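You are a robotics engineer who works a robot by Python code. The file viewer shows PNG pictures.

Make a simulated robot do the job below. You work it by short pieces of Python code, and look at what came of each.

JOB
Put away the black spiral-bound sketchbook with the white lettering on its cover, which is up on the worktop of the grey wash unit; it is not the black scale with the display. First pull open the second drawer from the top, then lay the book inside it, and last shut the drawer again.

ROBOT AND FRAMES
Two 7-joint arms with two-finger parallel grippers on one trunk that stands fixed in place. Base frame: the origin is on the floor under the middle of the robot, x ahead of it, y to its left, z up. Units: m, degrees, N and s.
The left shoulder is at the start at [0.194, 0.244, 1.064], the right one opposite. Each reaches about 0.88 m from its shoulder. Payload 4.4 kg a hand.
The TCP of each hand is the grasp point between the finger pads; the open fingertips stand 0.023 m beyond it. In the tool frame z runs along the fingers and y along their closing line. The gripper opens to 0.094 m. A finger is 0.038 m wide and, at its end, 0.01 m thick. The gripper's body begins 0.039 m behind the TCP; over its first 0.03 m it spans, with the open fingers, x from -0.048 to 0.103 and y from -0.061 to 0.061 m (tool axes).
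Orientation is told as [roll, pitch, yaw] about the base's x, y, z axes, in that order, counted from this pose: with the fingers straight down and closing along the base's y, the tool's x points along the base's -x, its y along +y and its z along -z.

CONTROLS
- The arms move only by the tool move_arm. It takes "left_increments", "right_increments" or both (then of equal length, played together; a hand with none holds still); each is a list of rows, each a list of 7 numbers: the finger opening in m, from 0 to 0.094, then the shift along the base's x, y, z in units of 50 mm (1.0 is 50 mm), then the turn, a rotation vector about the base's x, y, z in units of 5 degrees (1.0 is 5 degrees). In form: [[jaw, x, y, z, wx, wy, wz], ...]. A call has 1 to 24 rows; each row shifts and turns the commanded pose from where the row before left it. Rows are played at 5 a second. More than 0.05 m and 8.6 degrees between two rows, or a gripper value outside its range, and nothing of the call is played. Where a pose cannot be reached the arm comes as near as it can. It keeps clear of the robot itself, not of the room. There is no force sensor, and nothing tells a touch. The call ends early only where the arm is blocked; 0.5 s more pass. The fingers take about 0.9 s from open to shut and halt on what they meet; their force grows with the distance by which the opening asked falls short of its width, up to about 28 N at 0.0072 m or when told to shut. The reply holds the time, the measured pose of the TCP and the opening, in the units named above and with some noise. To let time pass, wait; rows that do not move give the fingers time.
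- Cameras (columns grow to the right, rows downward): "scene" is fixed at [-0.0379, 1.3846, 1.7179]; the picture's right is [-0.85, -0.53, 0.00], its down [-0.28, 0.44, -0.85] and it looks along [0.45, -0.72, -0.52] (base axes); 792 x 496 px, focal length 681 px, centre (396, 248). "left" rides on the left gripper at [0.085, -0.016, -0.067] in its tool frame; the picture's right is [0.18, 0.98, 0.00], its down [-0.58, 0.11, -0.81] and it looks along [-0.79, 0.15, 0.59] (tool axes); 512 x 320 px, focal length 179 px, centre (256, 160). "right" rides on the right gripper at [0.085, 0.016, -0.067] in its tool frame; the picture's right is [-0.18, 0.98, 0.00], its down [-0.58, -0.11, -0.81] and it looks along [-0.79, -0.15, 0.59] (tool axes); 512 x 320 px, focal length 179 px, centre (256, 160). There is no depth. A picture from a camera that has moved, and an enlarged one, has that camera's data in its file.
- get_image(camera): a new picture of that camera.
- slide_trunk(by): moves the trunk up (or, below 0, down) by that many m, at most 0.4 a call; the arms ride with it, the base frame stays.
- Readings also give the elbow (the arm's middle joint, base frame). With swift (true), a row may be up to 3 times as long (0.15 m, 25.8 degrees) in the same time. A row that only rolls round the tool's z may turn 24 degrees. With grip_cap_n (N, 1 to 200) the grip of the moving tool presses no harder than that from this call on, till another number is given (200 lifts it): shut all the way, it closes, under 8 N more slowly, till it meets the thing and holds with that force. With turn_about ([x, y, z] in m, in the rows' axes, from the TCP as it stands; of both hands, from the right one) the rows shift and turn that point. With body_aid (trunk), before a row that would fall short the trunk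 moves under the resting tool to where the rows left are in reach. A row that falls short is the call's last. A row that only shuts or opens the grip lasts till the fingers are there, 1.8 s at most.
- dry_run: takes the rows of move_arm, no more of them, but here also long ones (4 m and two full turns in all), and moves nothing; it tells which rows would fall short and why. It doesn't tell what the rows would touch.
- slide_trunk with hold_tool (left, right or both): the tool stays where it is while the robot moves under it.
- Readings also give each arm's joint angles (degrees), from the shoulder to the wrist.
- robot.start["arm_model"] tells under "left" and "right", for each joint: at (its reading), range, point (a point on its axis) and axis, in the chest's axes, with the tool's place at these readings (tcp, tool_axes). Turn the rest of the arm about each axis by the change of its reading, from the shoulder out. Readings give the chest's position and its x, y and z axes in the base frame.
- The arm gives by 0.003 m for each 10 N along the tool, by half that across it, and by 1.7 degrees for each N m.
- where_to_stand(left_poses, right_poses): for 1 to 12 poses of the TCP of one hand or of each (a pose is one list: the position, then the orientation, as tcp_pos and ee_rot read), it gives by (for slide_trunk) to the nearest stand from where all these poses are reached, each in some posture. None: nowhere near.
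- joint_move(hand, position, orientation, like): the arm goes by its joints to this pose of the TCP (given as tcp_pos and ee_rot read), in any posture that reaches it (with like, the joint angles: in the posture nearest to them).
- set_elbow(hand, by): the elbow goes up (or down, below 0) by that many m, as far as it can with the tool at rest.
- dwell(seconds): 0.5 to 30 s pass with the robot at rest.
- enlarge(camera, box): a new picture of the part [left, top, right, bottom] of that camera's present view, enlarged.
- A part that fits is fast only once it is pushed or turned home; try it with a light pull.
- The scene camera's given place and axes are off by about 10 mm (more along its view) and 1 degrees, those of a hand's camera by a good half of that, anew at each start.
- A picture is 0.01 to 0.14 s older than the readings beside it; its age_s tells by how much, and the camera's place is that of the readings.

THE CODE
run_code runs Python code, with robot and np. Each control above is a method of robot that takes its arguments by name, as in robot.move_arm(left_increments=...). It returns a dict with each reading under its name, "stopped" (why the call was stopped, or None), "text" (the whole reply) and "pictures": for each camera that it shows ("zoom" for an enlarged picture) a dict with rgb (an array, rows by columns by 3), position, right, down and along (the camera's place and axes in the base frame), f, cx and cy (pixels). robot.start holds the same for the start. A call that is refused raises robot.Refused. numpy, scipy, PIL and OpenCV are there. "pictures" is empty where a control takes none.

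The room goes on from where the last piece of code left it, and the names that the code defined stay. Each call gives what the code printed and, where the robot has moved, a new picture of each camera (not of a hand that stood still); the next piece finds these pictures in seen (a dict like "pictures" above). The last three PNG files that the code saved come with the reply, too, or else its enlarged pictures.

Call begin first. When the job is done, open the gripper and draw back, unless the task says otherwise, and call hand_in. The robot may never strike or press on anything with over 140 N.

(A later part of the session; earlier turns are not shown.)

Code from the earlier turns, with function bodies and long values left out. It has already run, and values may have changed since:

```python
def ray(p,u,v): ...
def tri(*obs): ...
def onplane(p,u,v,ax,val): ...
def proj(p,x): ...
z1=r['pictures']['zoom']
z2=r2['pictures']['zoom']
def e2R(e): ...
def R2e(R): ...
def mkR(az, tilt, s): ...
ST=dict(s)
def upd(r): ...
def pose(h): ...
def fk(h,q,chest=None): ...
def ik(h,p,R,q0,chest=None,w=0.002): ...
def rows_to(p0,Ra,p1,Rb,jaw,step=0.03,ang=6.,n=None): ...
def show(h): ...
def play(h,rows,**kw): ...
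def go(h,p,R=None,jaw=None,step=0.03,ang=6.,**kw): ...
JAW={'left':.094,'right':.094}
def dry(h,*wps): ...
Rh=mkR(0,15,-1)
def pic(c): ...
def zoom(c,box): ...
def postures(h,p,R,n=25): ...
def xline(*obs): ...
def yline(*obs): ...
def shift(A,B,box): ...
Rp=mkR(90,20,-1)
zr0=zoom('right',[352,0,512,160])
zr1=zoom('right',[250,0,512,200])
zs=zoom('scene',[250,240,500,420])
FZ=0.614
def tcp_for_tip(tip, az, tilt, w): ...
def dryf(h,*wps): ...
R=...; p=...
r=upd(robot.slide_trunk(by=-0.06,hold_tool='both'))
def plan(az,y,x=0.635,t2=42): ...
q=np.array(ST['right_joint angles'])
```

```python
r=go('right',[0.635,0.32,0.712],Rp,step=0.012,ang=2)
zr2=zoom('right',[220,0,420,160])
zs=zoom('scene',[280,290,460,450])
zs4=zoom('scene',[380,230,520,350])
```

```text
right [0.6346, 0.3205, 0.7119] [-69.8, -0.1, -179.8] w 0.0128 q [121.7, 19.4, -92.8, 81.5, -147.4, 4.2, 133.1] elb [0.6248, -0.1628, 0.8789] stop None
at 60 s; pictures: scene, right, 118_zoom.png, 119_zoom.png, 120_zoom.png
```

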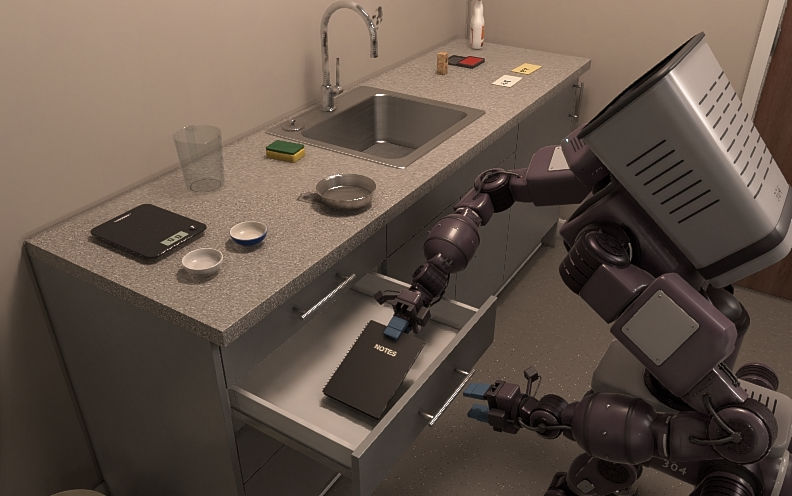

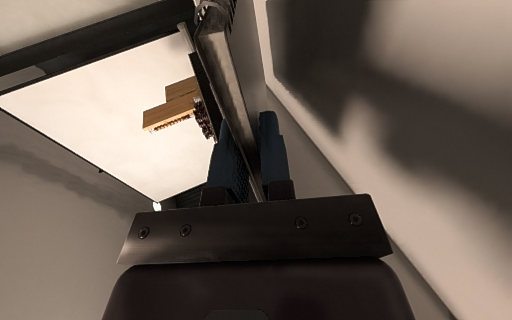

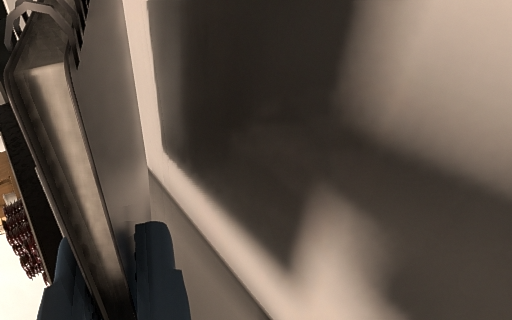

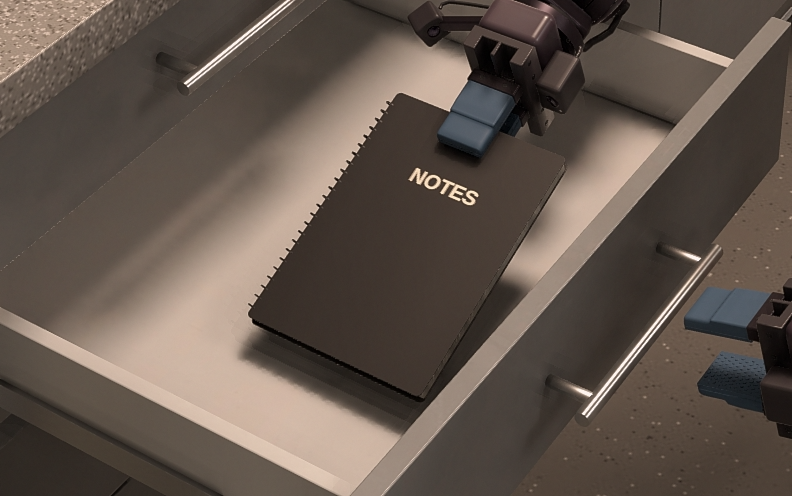

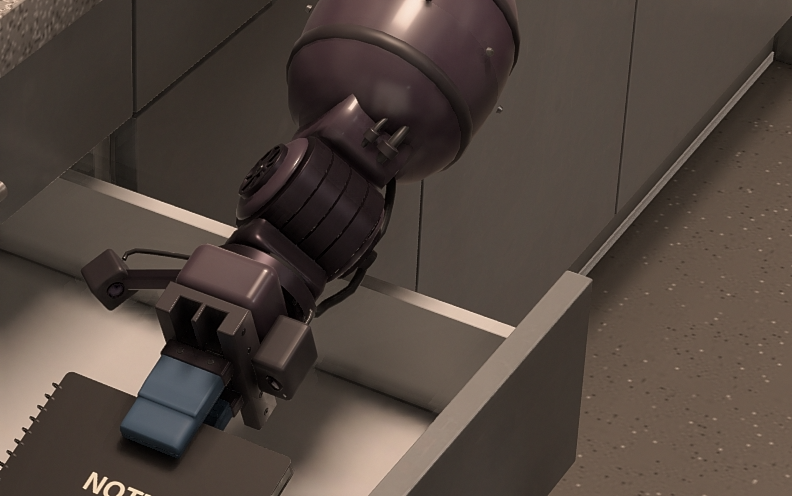

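```python
print('front floor line',yline((zr0,392,52),(zr0,512,122),(zr1,158,102),(zr1,402,319),(zr2,150,168),(zr2,272,319)))
print('front floor line',yline((zr1,158,102),(zr1,402,319),(zr2,150,168),(zr2,272,319)))
r=play('right',[[0,0,0,-0.075,0,0,0]]*4)
zr3=zoom('right',[220,0,420,160])
zs=zoom('scene',[280,290,460,450])
```

```text
front floor line (array([0.5179, 0.6183]), array([ 0.0006, -0.0005, -0.0002, -0.0001,  0.0002, -0.    ]))
front floor line (array([0.5172, 0.6179]), array([-0.    ,  0.    ,  0.0001, -0.0001]))
right [0.6346, 0.3211, 0.6965] [-69.8, -0.2, -179.8] w 0.0128 q [120.3, 18.5, -93.1, 79.4, -147.4, 3.0, 131.8] elb [0.6171, -0.1586, 0.8663] stop None
at 62 s; pictures: scene, right, 123_zoom.png, 124_zoom.png
```

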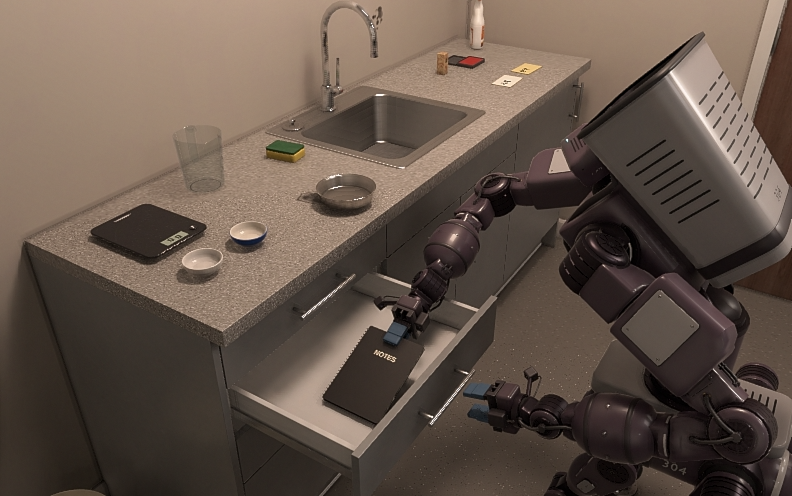

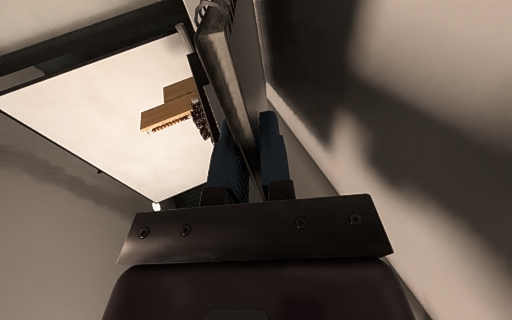

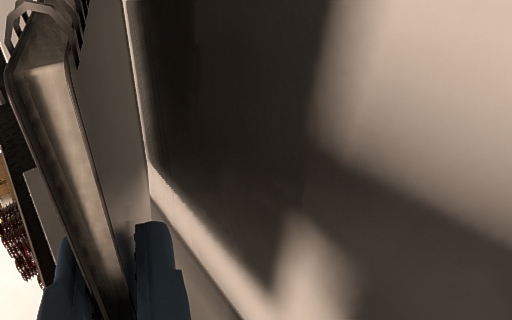

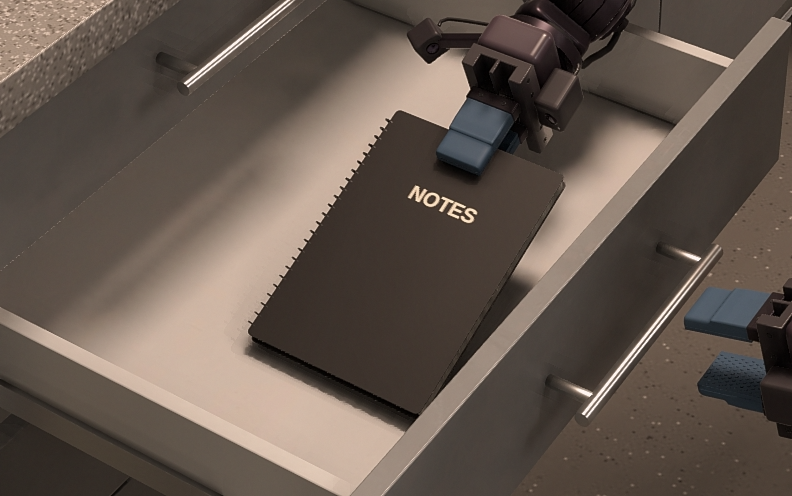

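```python
prev=zoom('scene',[310,330,442,413])
first=prev
for i in range(3):
    r=play('right',[[0,0,0,-0.03,0,0,0]]*2)
    cur=zoom('scene',[310,330,442,413])
    print('far corner',shift(first,cur,[70,385,125,440]),'text',shift(first,cur,[375,110,530,185]))
zr3=zoom('right',[220,0,420,160])
```

```text
right [0.6343, 0.3213, 0.6949] [-69.8, -0.2, -179.8] w 0.0128 q [119.9, 18.4, -93.1, 79.2, -147.5, 2.9, 131.5] elb [0.6188, -0.1568, 0.8645] stop None
far corner (2, 5, 0.96) text (1, 5, 0.98)
right [0.6351, 0.3217, 0.6912] [-70.5, -0.1, -179.8] w 0.0128 q [118.9, 18.2, -92.5, 78.6, -147.8, 2.1, 130.8] elb [0.6171, -0.1568, 0.8619] stop None
far corner (0, 8, 0.92) text (1, 11, 0.97)
right [0.6337, 0.3201, 0.6878] [-71.1, -0.1, -179.7] w 0.0128 q [118.1, 18.2, -92.1, 78.2, -148.2, 1.6, 130.2] elb [0.6126, -0.1591, 0.8565] stop None
far corner (-1, 8, 0.92) text (2, 15, 0.97)
at 64 s; pictures: scene, right, 130_zoom.png, 132_zoom.png, 133_zoom.png
```

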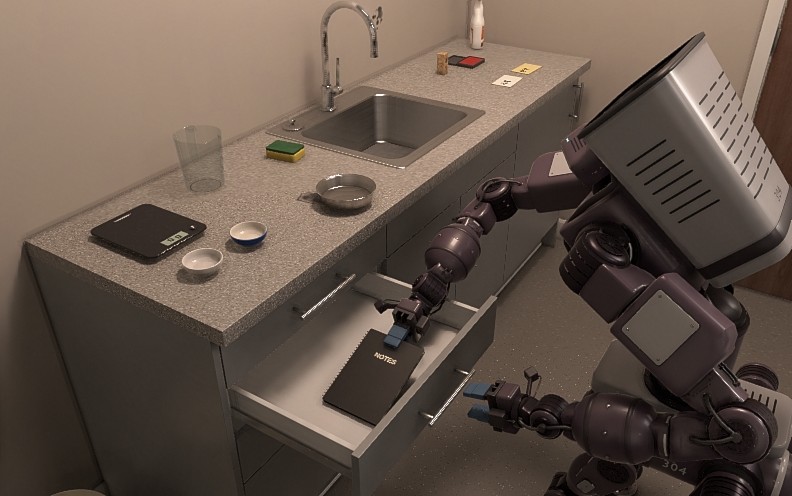

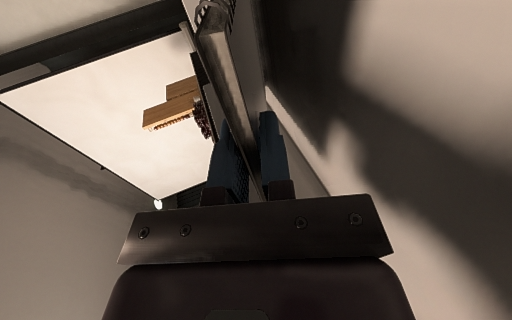

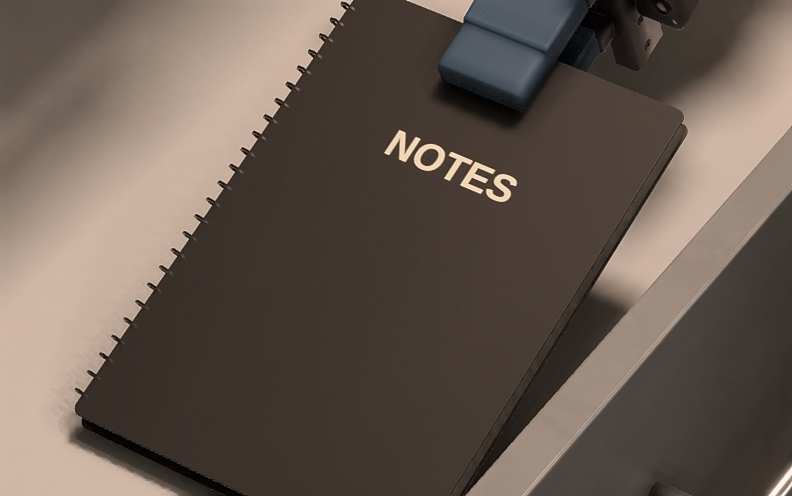

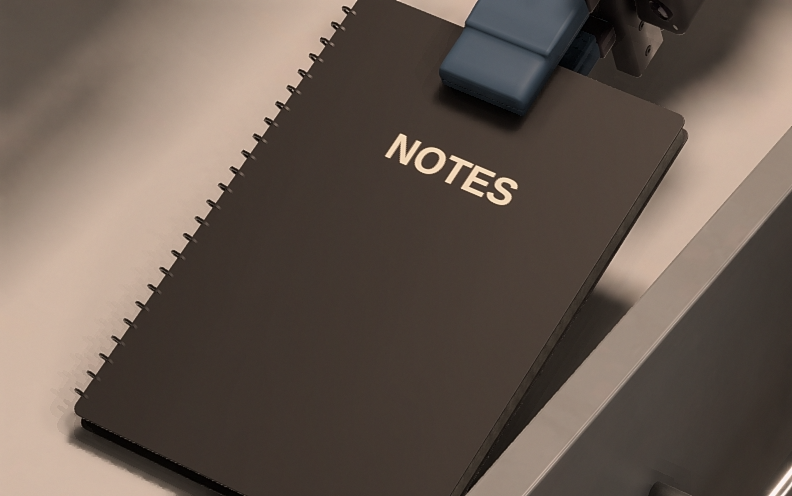

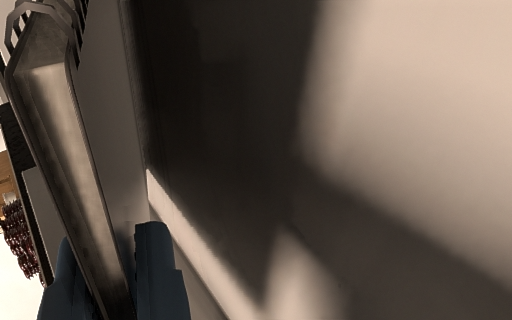

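```python
ws=[0.010,0.016]+list(np.linspace(0.022,0.094,13))
r=play('right',[[float(w),0,0,0,0,0,0] for w in ws]);JAW['right']=0.094
zr4=zoom('right',[220,0,420,200])
zs=zoom('scene',[280,290,460,450])
```

```text
right [0.6348, 0.3217, 0.6863] [-70.1, 0.0, -179.9] w 0.0936 q [118.7, 18.1, -92.8, 78.3, -147.5, 2.3, 130.3] elb [0.6137, -0.1555, 0.8569] stop None
at 68 s; pictures: scene, right, 136_zoom.png, 137_zoom.png
```

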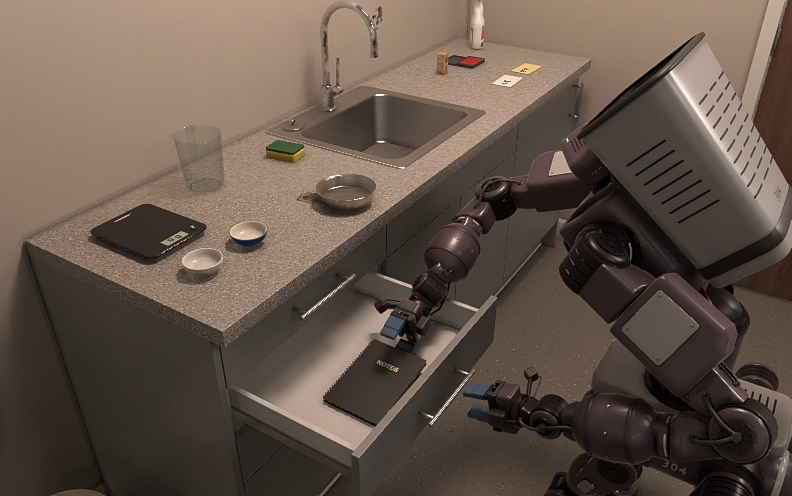

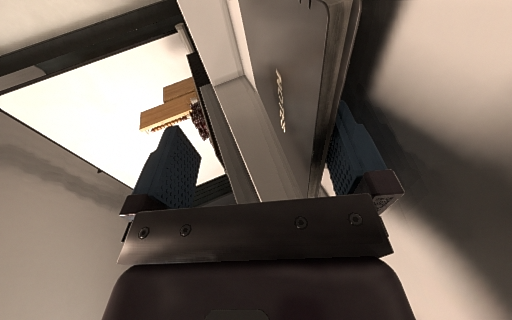

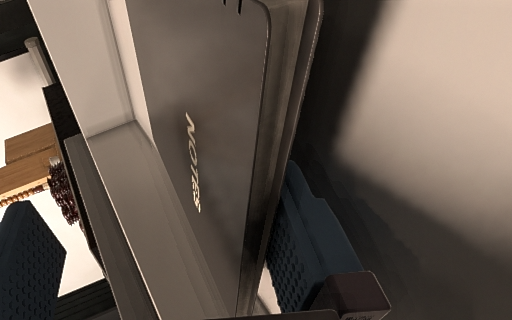

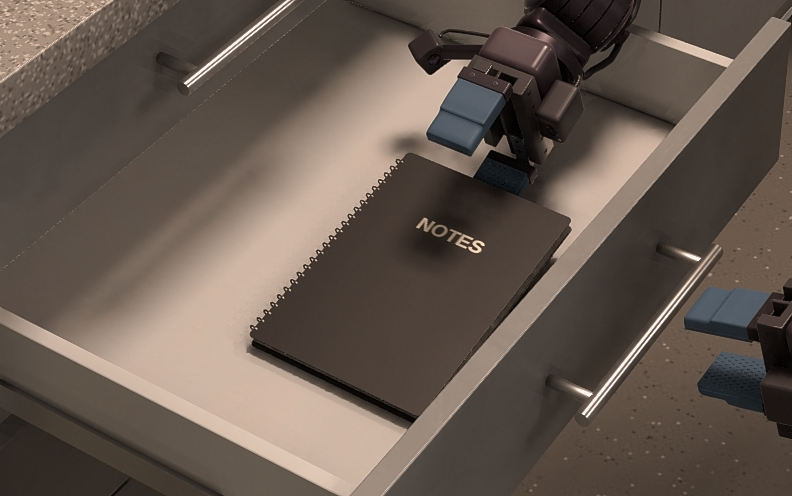

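```python
p,R=pose('right');tp=R@np.array([0,0.057,0.023]);print(p+tp)
rows=[[0.094,0,0,-0.006/9/0.05,-0.4,0,0]]*9
print(robot.dry_run(right_increments=rows+[[0.094,0,-0.1,0,0,0,0]]*8,turn_about=tp.tolist())['text'])
r=play('right',rows,turn_about=tp.tolist())
p,R=pose('right');print(p+R@np.array([0,0.057,0.023]))
zr4=zoom('right',[260,20,460,220])
zs=zoom('scene',[280,290,460,450])
```

```text
[0.6348 0.3239 0.6249]
every row is in reach
right [0.6355, 0.3396, 0.6776] [-52.3, -0.3, -179.7] w 0.0936 q [121.0, 12.9, -89.0, 73.2, -106.0, 23.6, 90.4] elb [0.6076, -0.1223, 0.869] stop None
[0.6353 0.3229 0.6184]
at 71 s; pictures: scene, right, 141_zoom.png, 142_zoom.png
```

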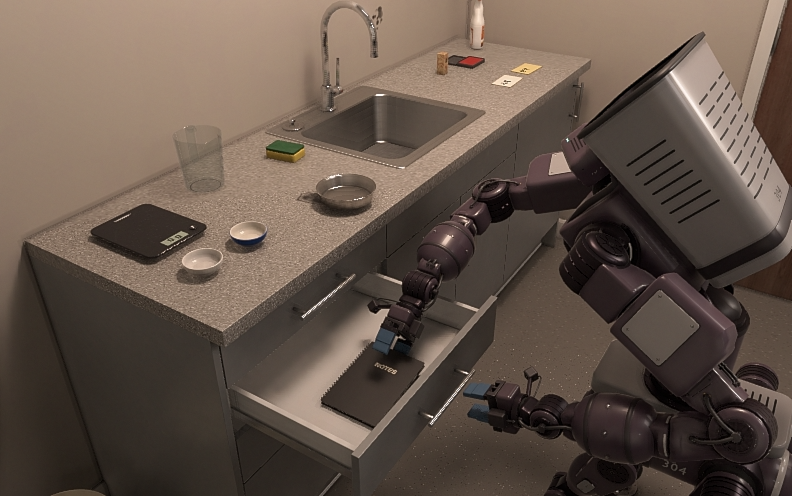

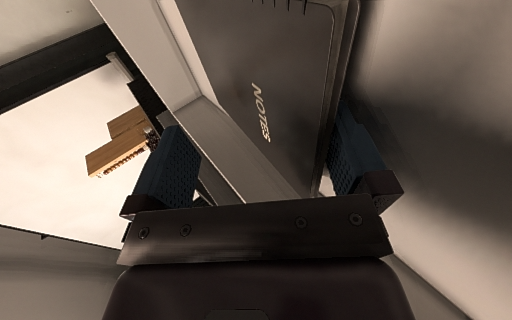

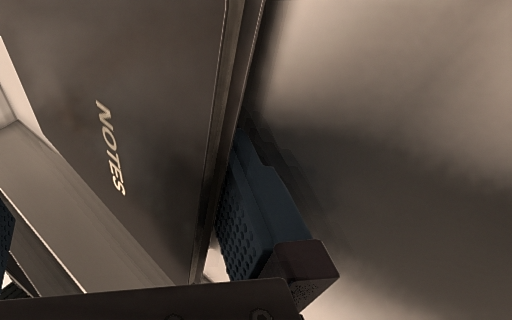

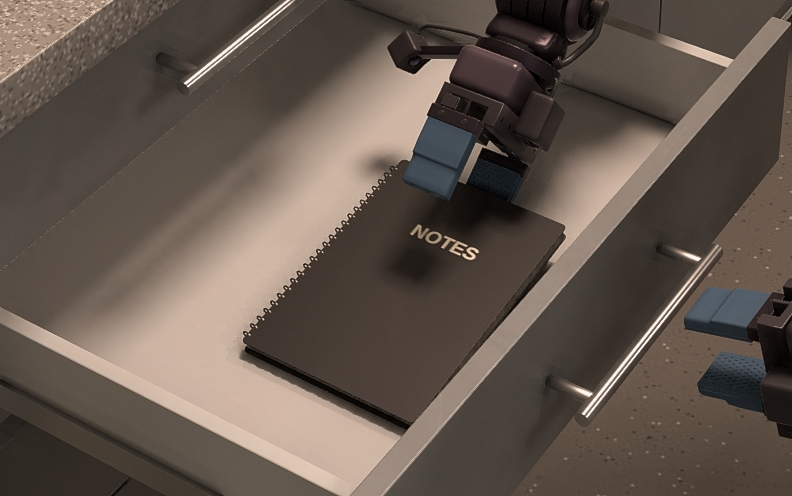

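```python
r=play('right',[[0.094,0,-0.04,-0.02,0,0,0]]*2+[[0.094,0,-0.05,0,0,0,0]]*12)
zr4=zoom('right',[260,0,460,200])
zs=zoom('scene',[280,290,460,450])
```

```text
right [0.6347, 0.3068, 0.676] [-52.3, -0.3, -179.7] w 0.0936 q [120.1, 18.2, -89.3, 80.1, -110.4, 23.6, 94.4] elb [0.617, -0.1534, 0.8668] stop None
at 75 s; pictures: scene, right, 145_zoom.png, 146_zoom.png
```

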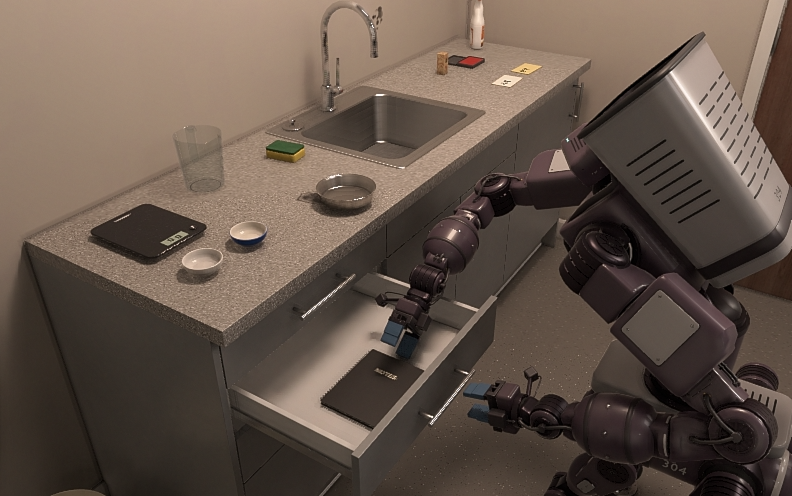

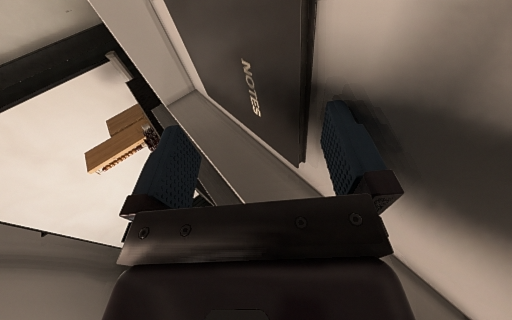

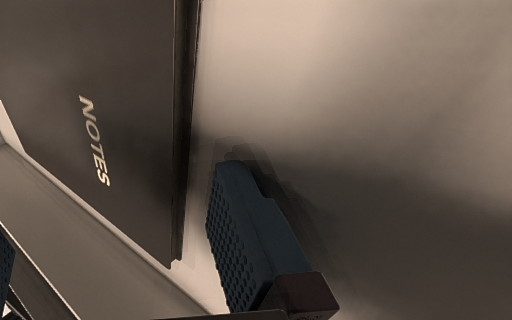

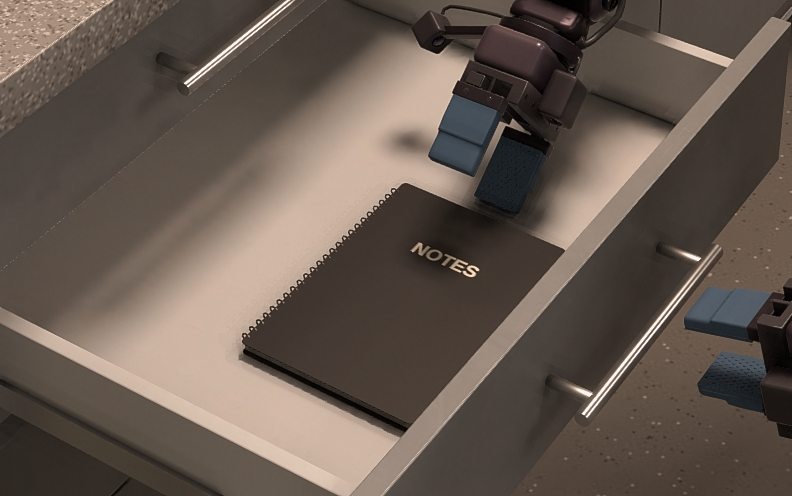

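```python
p,R=pose('right')
dryf('right',([0.63,0.29,0.86],R),([0.58,0.12,0.98],mkR(75,38,-1)))
r=go('right',[0.63,0.29,0.86],R,step=0.02)
r=upd(robot.slide_trunk(by=0.06,hold_tool='both'));show('left');show('right')
dryf('right',([0.58,0.12,0.98],mkR(75,38,-1)))
r=go('right',[0.58,0.12,0.98],mkR(75,38,-1),step=0.025)
```

```text
11 every row is in reach
right [0.631, 0.2884, 0.8603] [-52.3, -0.3, -179.8] w 0.0936 q [134.1, 26.9, -80.9, 95.0, -103.4, 35.6, 102.9] elb [0.6441, -0.1854, 0.9794] stop None
left [0.3906, 0.3772, 0.668] [-75.1, -0.1, 89.8] w 0.0448 q [-19.7, 18.6, 8.5, 128.2, 18.4, 2.9, 94.0] elb [-0.0854, 0.364, 0.8445] stop None
right [0.6311, 0.287, 0.8585] [-52.1, -0.6, -179.8] w 0.0936 q [121.5, 22.6, -85.2, 86.5, -95.9, 28.2, 91.6] elb [0.6076, -0.1814, 1.0216] stop None
6 every row is in reach
right [0.5782, 0.1206, 0.9833] [-52.0, 0.6, 165.0] w 0.0936 q [124.3, 49.9, -76.2, 125.7, -119.5, 44.6, 132.9] elb [0.5959, -0.3455, 1.0919] stop None
at 81 s; pictures: scene, right
```

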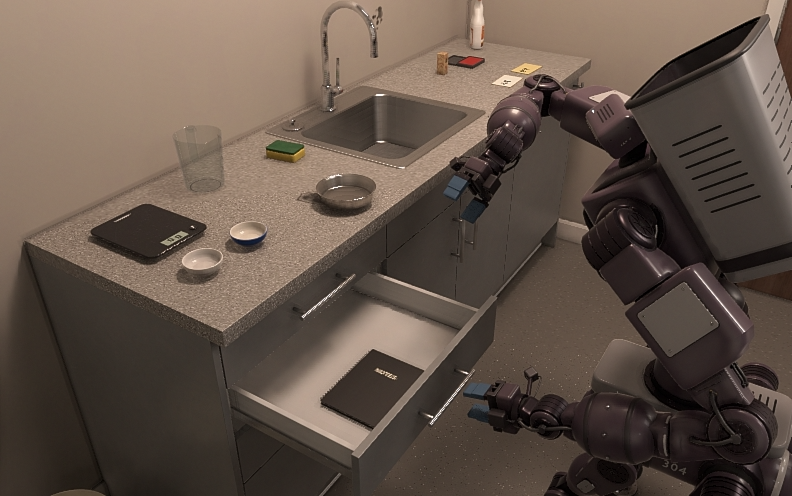

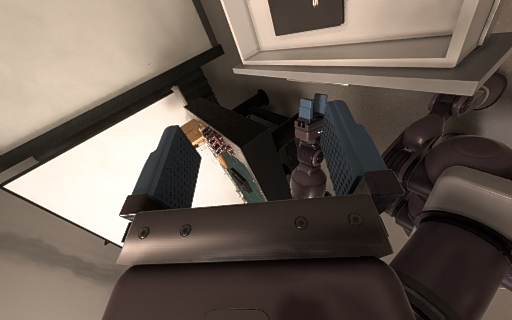

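```python
r=go('left',[0.4505,0.375,0.6518],Rh,jaw=0.045,step=0.012)
zb=zoom('left',[176,40,336,190])
```

```text
left [0.4507, 0.3738, 0.6518] [-75.1, -0.1, 89.8] w 0.0448 q [-9.5, 18.0, 9.1, 123.9, 18.5, -3.5, 92.7] elb [-0.0391, 0.3675, 0.7918] stop None
at 83 s; pictures: scene, left, 155_zoom.png
```

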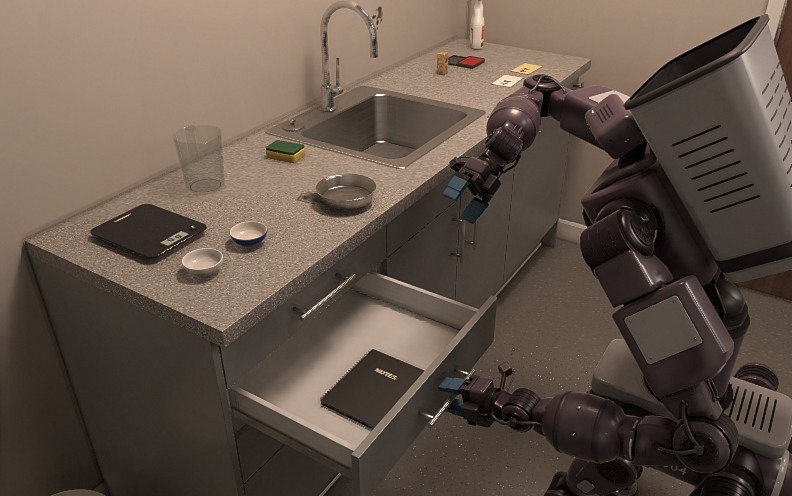

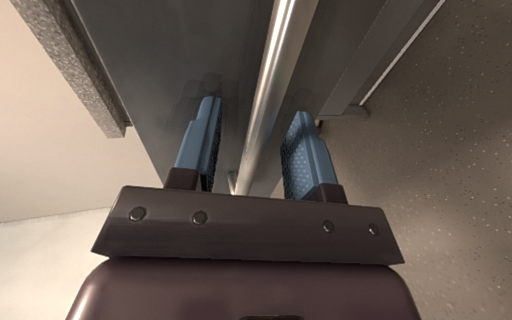

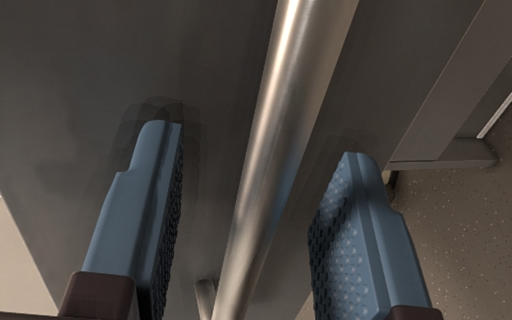

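```python
JAW['left']=0.0
r=play('left',[[0,0,0,0,0,0,0]]*3)
r=play('left',[[0,0.1,0,0,0,0,0]]*2+[[0,0.29,0,0,0,0,0]]*20+[[0,0.15,0,0,0,0,0]]*2)
```

```text
left [0.4508, 0.3735, 0.6524] [-75.3, 0.0, 89.8] w 0.0116 q [-9.5, 18.0, 9.1, 123.9, 18.6, -3.4, 92.7] elb [-0.0384, 0.3648, 0.7899] stop None
left [0.7641, 0.3746, 0.653] [-75.3, 0.0, 89.9] w 0.0116 q [37.0, 23.3, 10.8, 92.5, 17.3, -19.3, 92.4] elb [0.2593, 0.3685, 0.6928] stop None
at 89 s; pictures: scene, left
```

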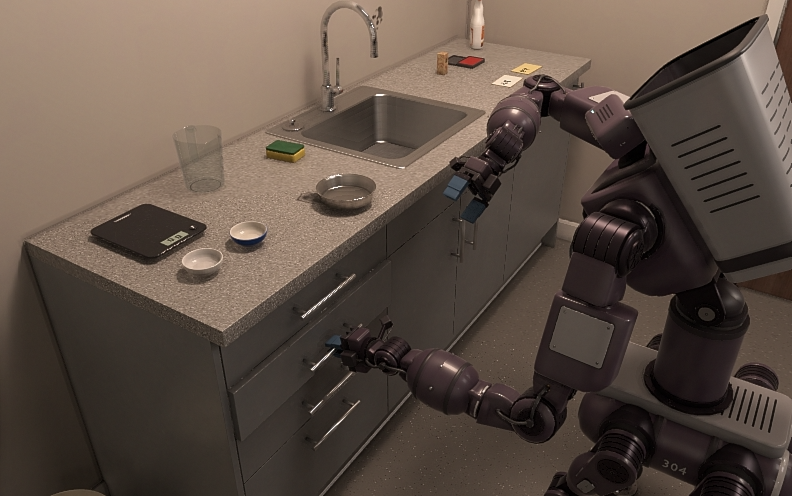

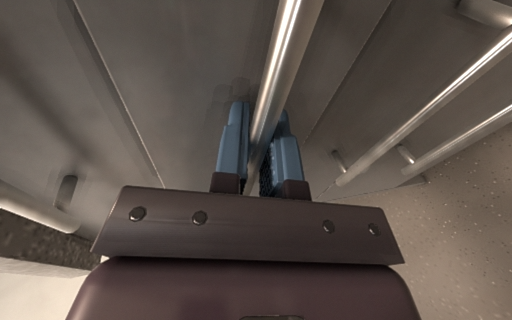

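```python
r=play('left',[[0,0.06,0,0,0,0,0]]*6)
zs=zoom('scene',[200,210,460,490])
print('corner gap',shift(z2,zs,[205,290,260,420]),'handle end',shift(z2,zs,[335,262,368,290]))
zs5=zoom('scene',[210,350,342,450])
```

```text
left [0.7798, 0.3745, 0.652] [-75.3, 0.0, 89.9] w 0.0116 q [39.2, 24.2, 9.9, 89.7, 16.6, -18.7, 93.7] elb [0.2744, 0.3732, 0.6967] stop None
corner gap (0, 0, 0.95) handle end (0, 0, 0.99)
at 91 s; pictures: scene, left, 161_zoom.png, 162_zoom.png
```

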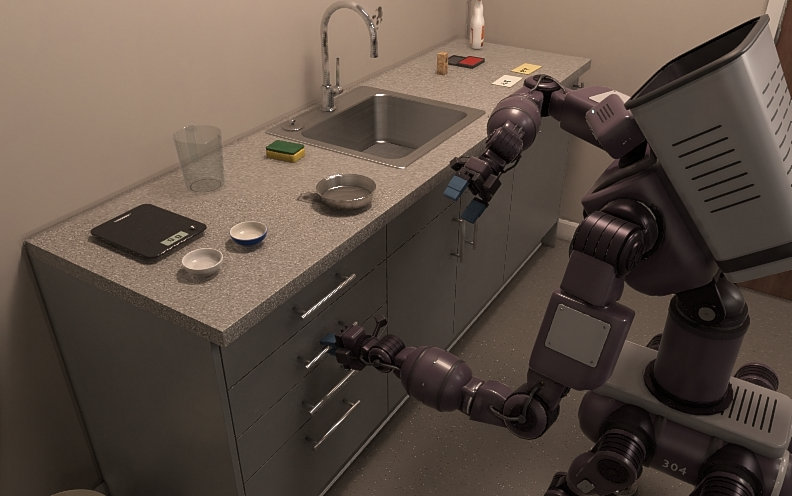

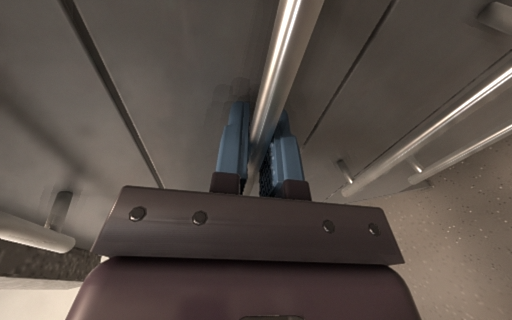

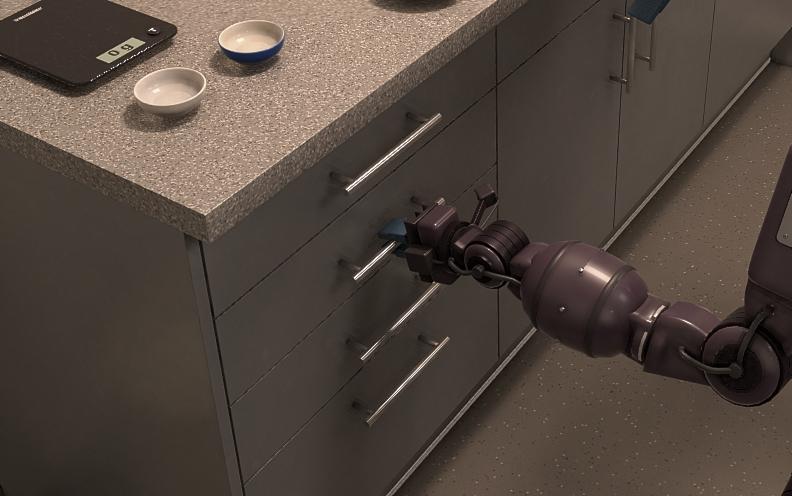

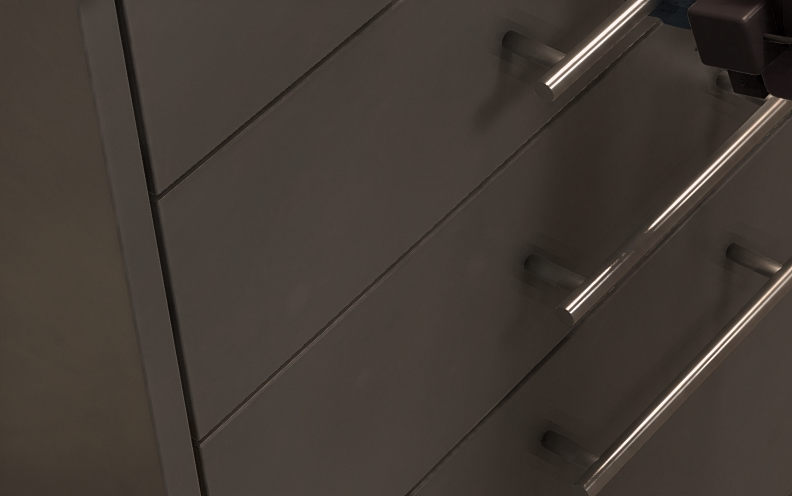

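```python
r=play('left',[[0.04,0,0,0,0,0,0]]*3);JAW['left']=0.04
r=go('left',[0.72,0.375,0.668],Rh,step=0.012)
r=go('left',[0.56,0.39,0.73],Rh,jaw=0.094,step=0.03)
upd(robot.dwell(seconds=2))
zs=zoom('scene',[200,210,460,490])
print('corner gap',shift(z2,zs,[205,290,260,420]),'handle',shift(z2,zs,[335,190,450,290]))
zf=zoom('scene',[270,140,420,234])
print('pan',shift(z1,zf,[275,325,420,375]))
```

```text
left [0.7836, 0.3731, 0.6514] [-75.3, 0.0, 89.9] w 0.0397 q [39.5, 24.2, 9.9, 89.2, 16.6, -18.6, 93.7] elb [0.2798, 0.3705, 0.6987] stop None
left [0.7199, 0.3752, 0.6682] [-74.7, 0.3, 90.0] w 0.0397 q [30.5, 22.6, 12.0, 101.8, 17.1, -22.8, 93.7] elb [0.215, 0.3724, 0.6957] stop None
left [0.562, 0.3904, 0.7304] [-74.8, -0.5, 90.2] w 0.094 q [6.8, 22.1, 16.9, 128.4, 20.1, -26.1, 96.1] elb [0.0588, 0.3949, 0.7363] stop None
corner gap (0, 0, 0.95) handle (0, 0, 0.99)
pan (0, 0, 0.67)
at 97 s; pictures: scene, left, 168_zoom.png, 169_zoom.png
```

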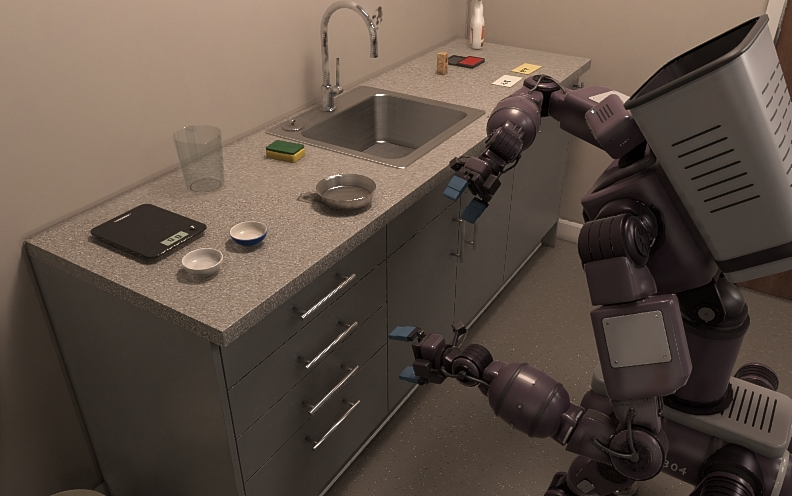

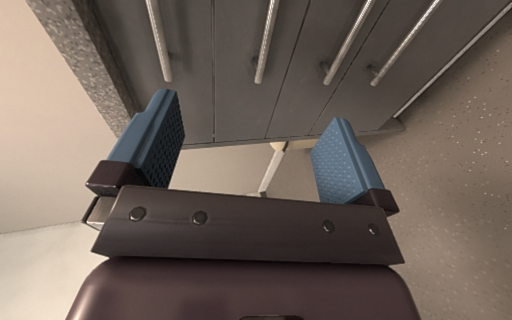

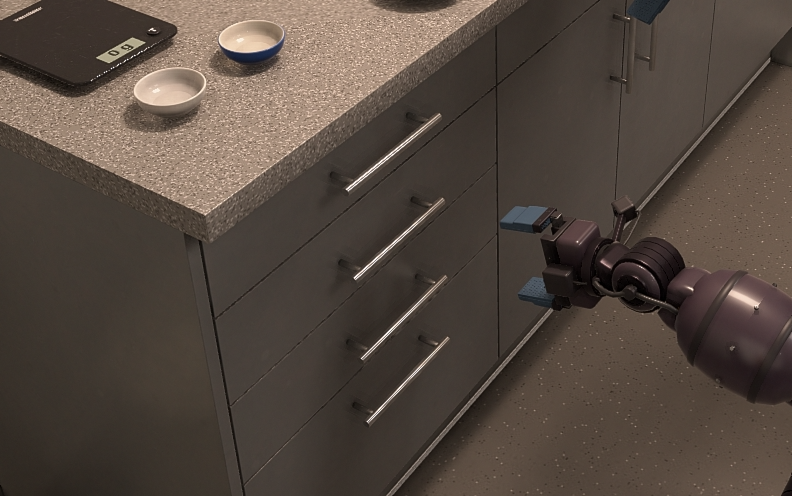

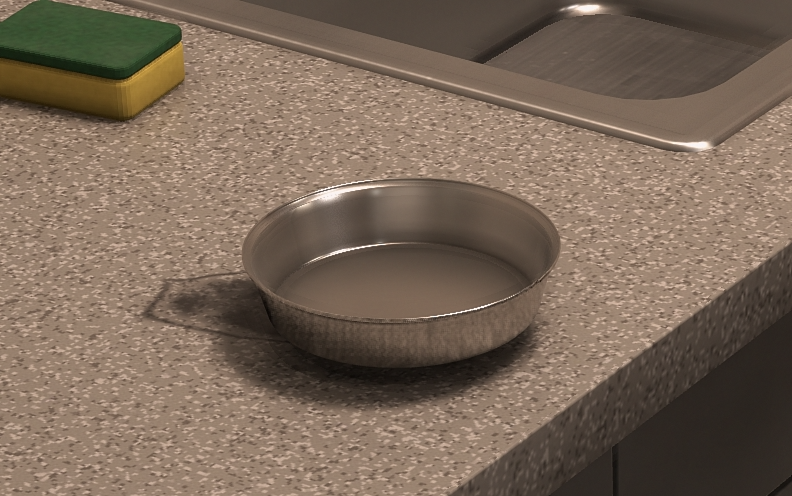

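Request:
hand_in()

```text
Handed in.
```

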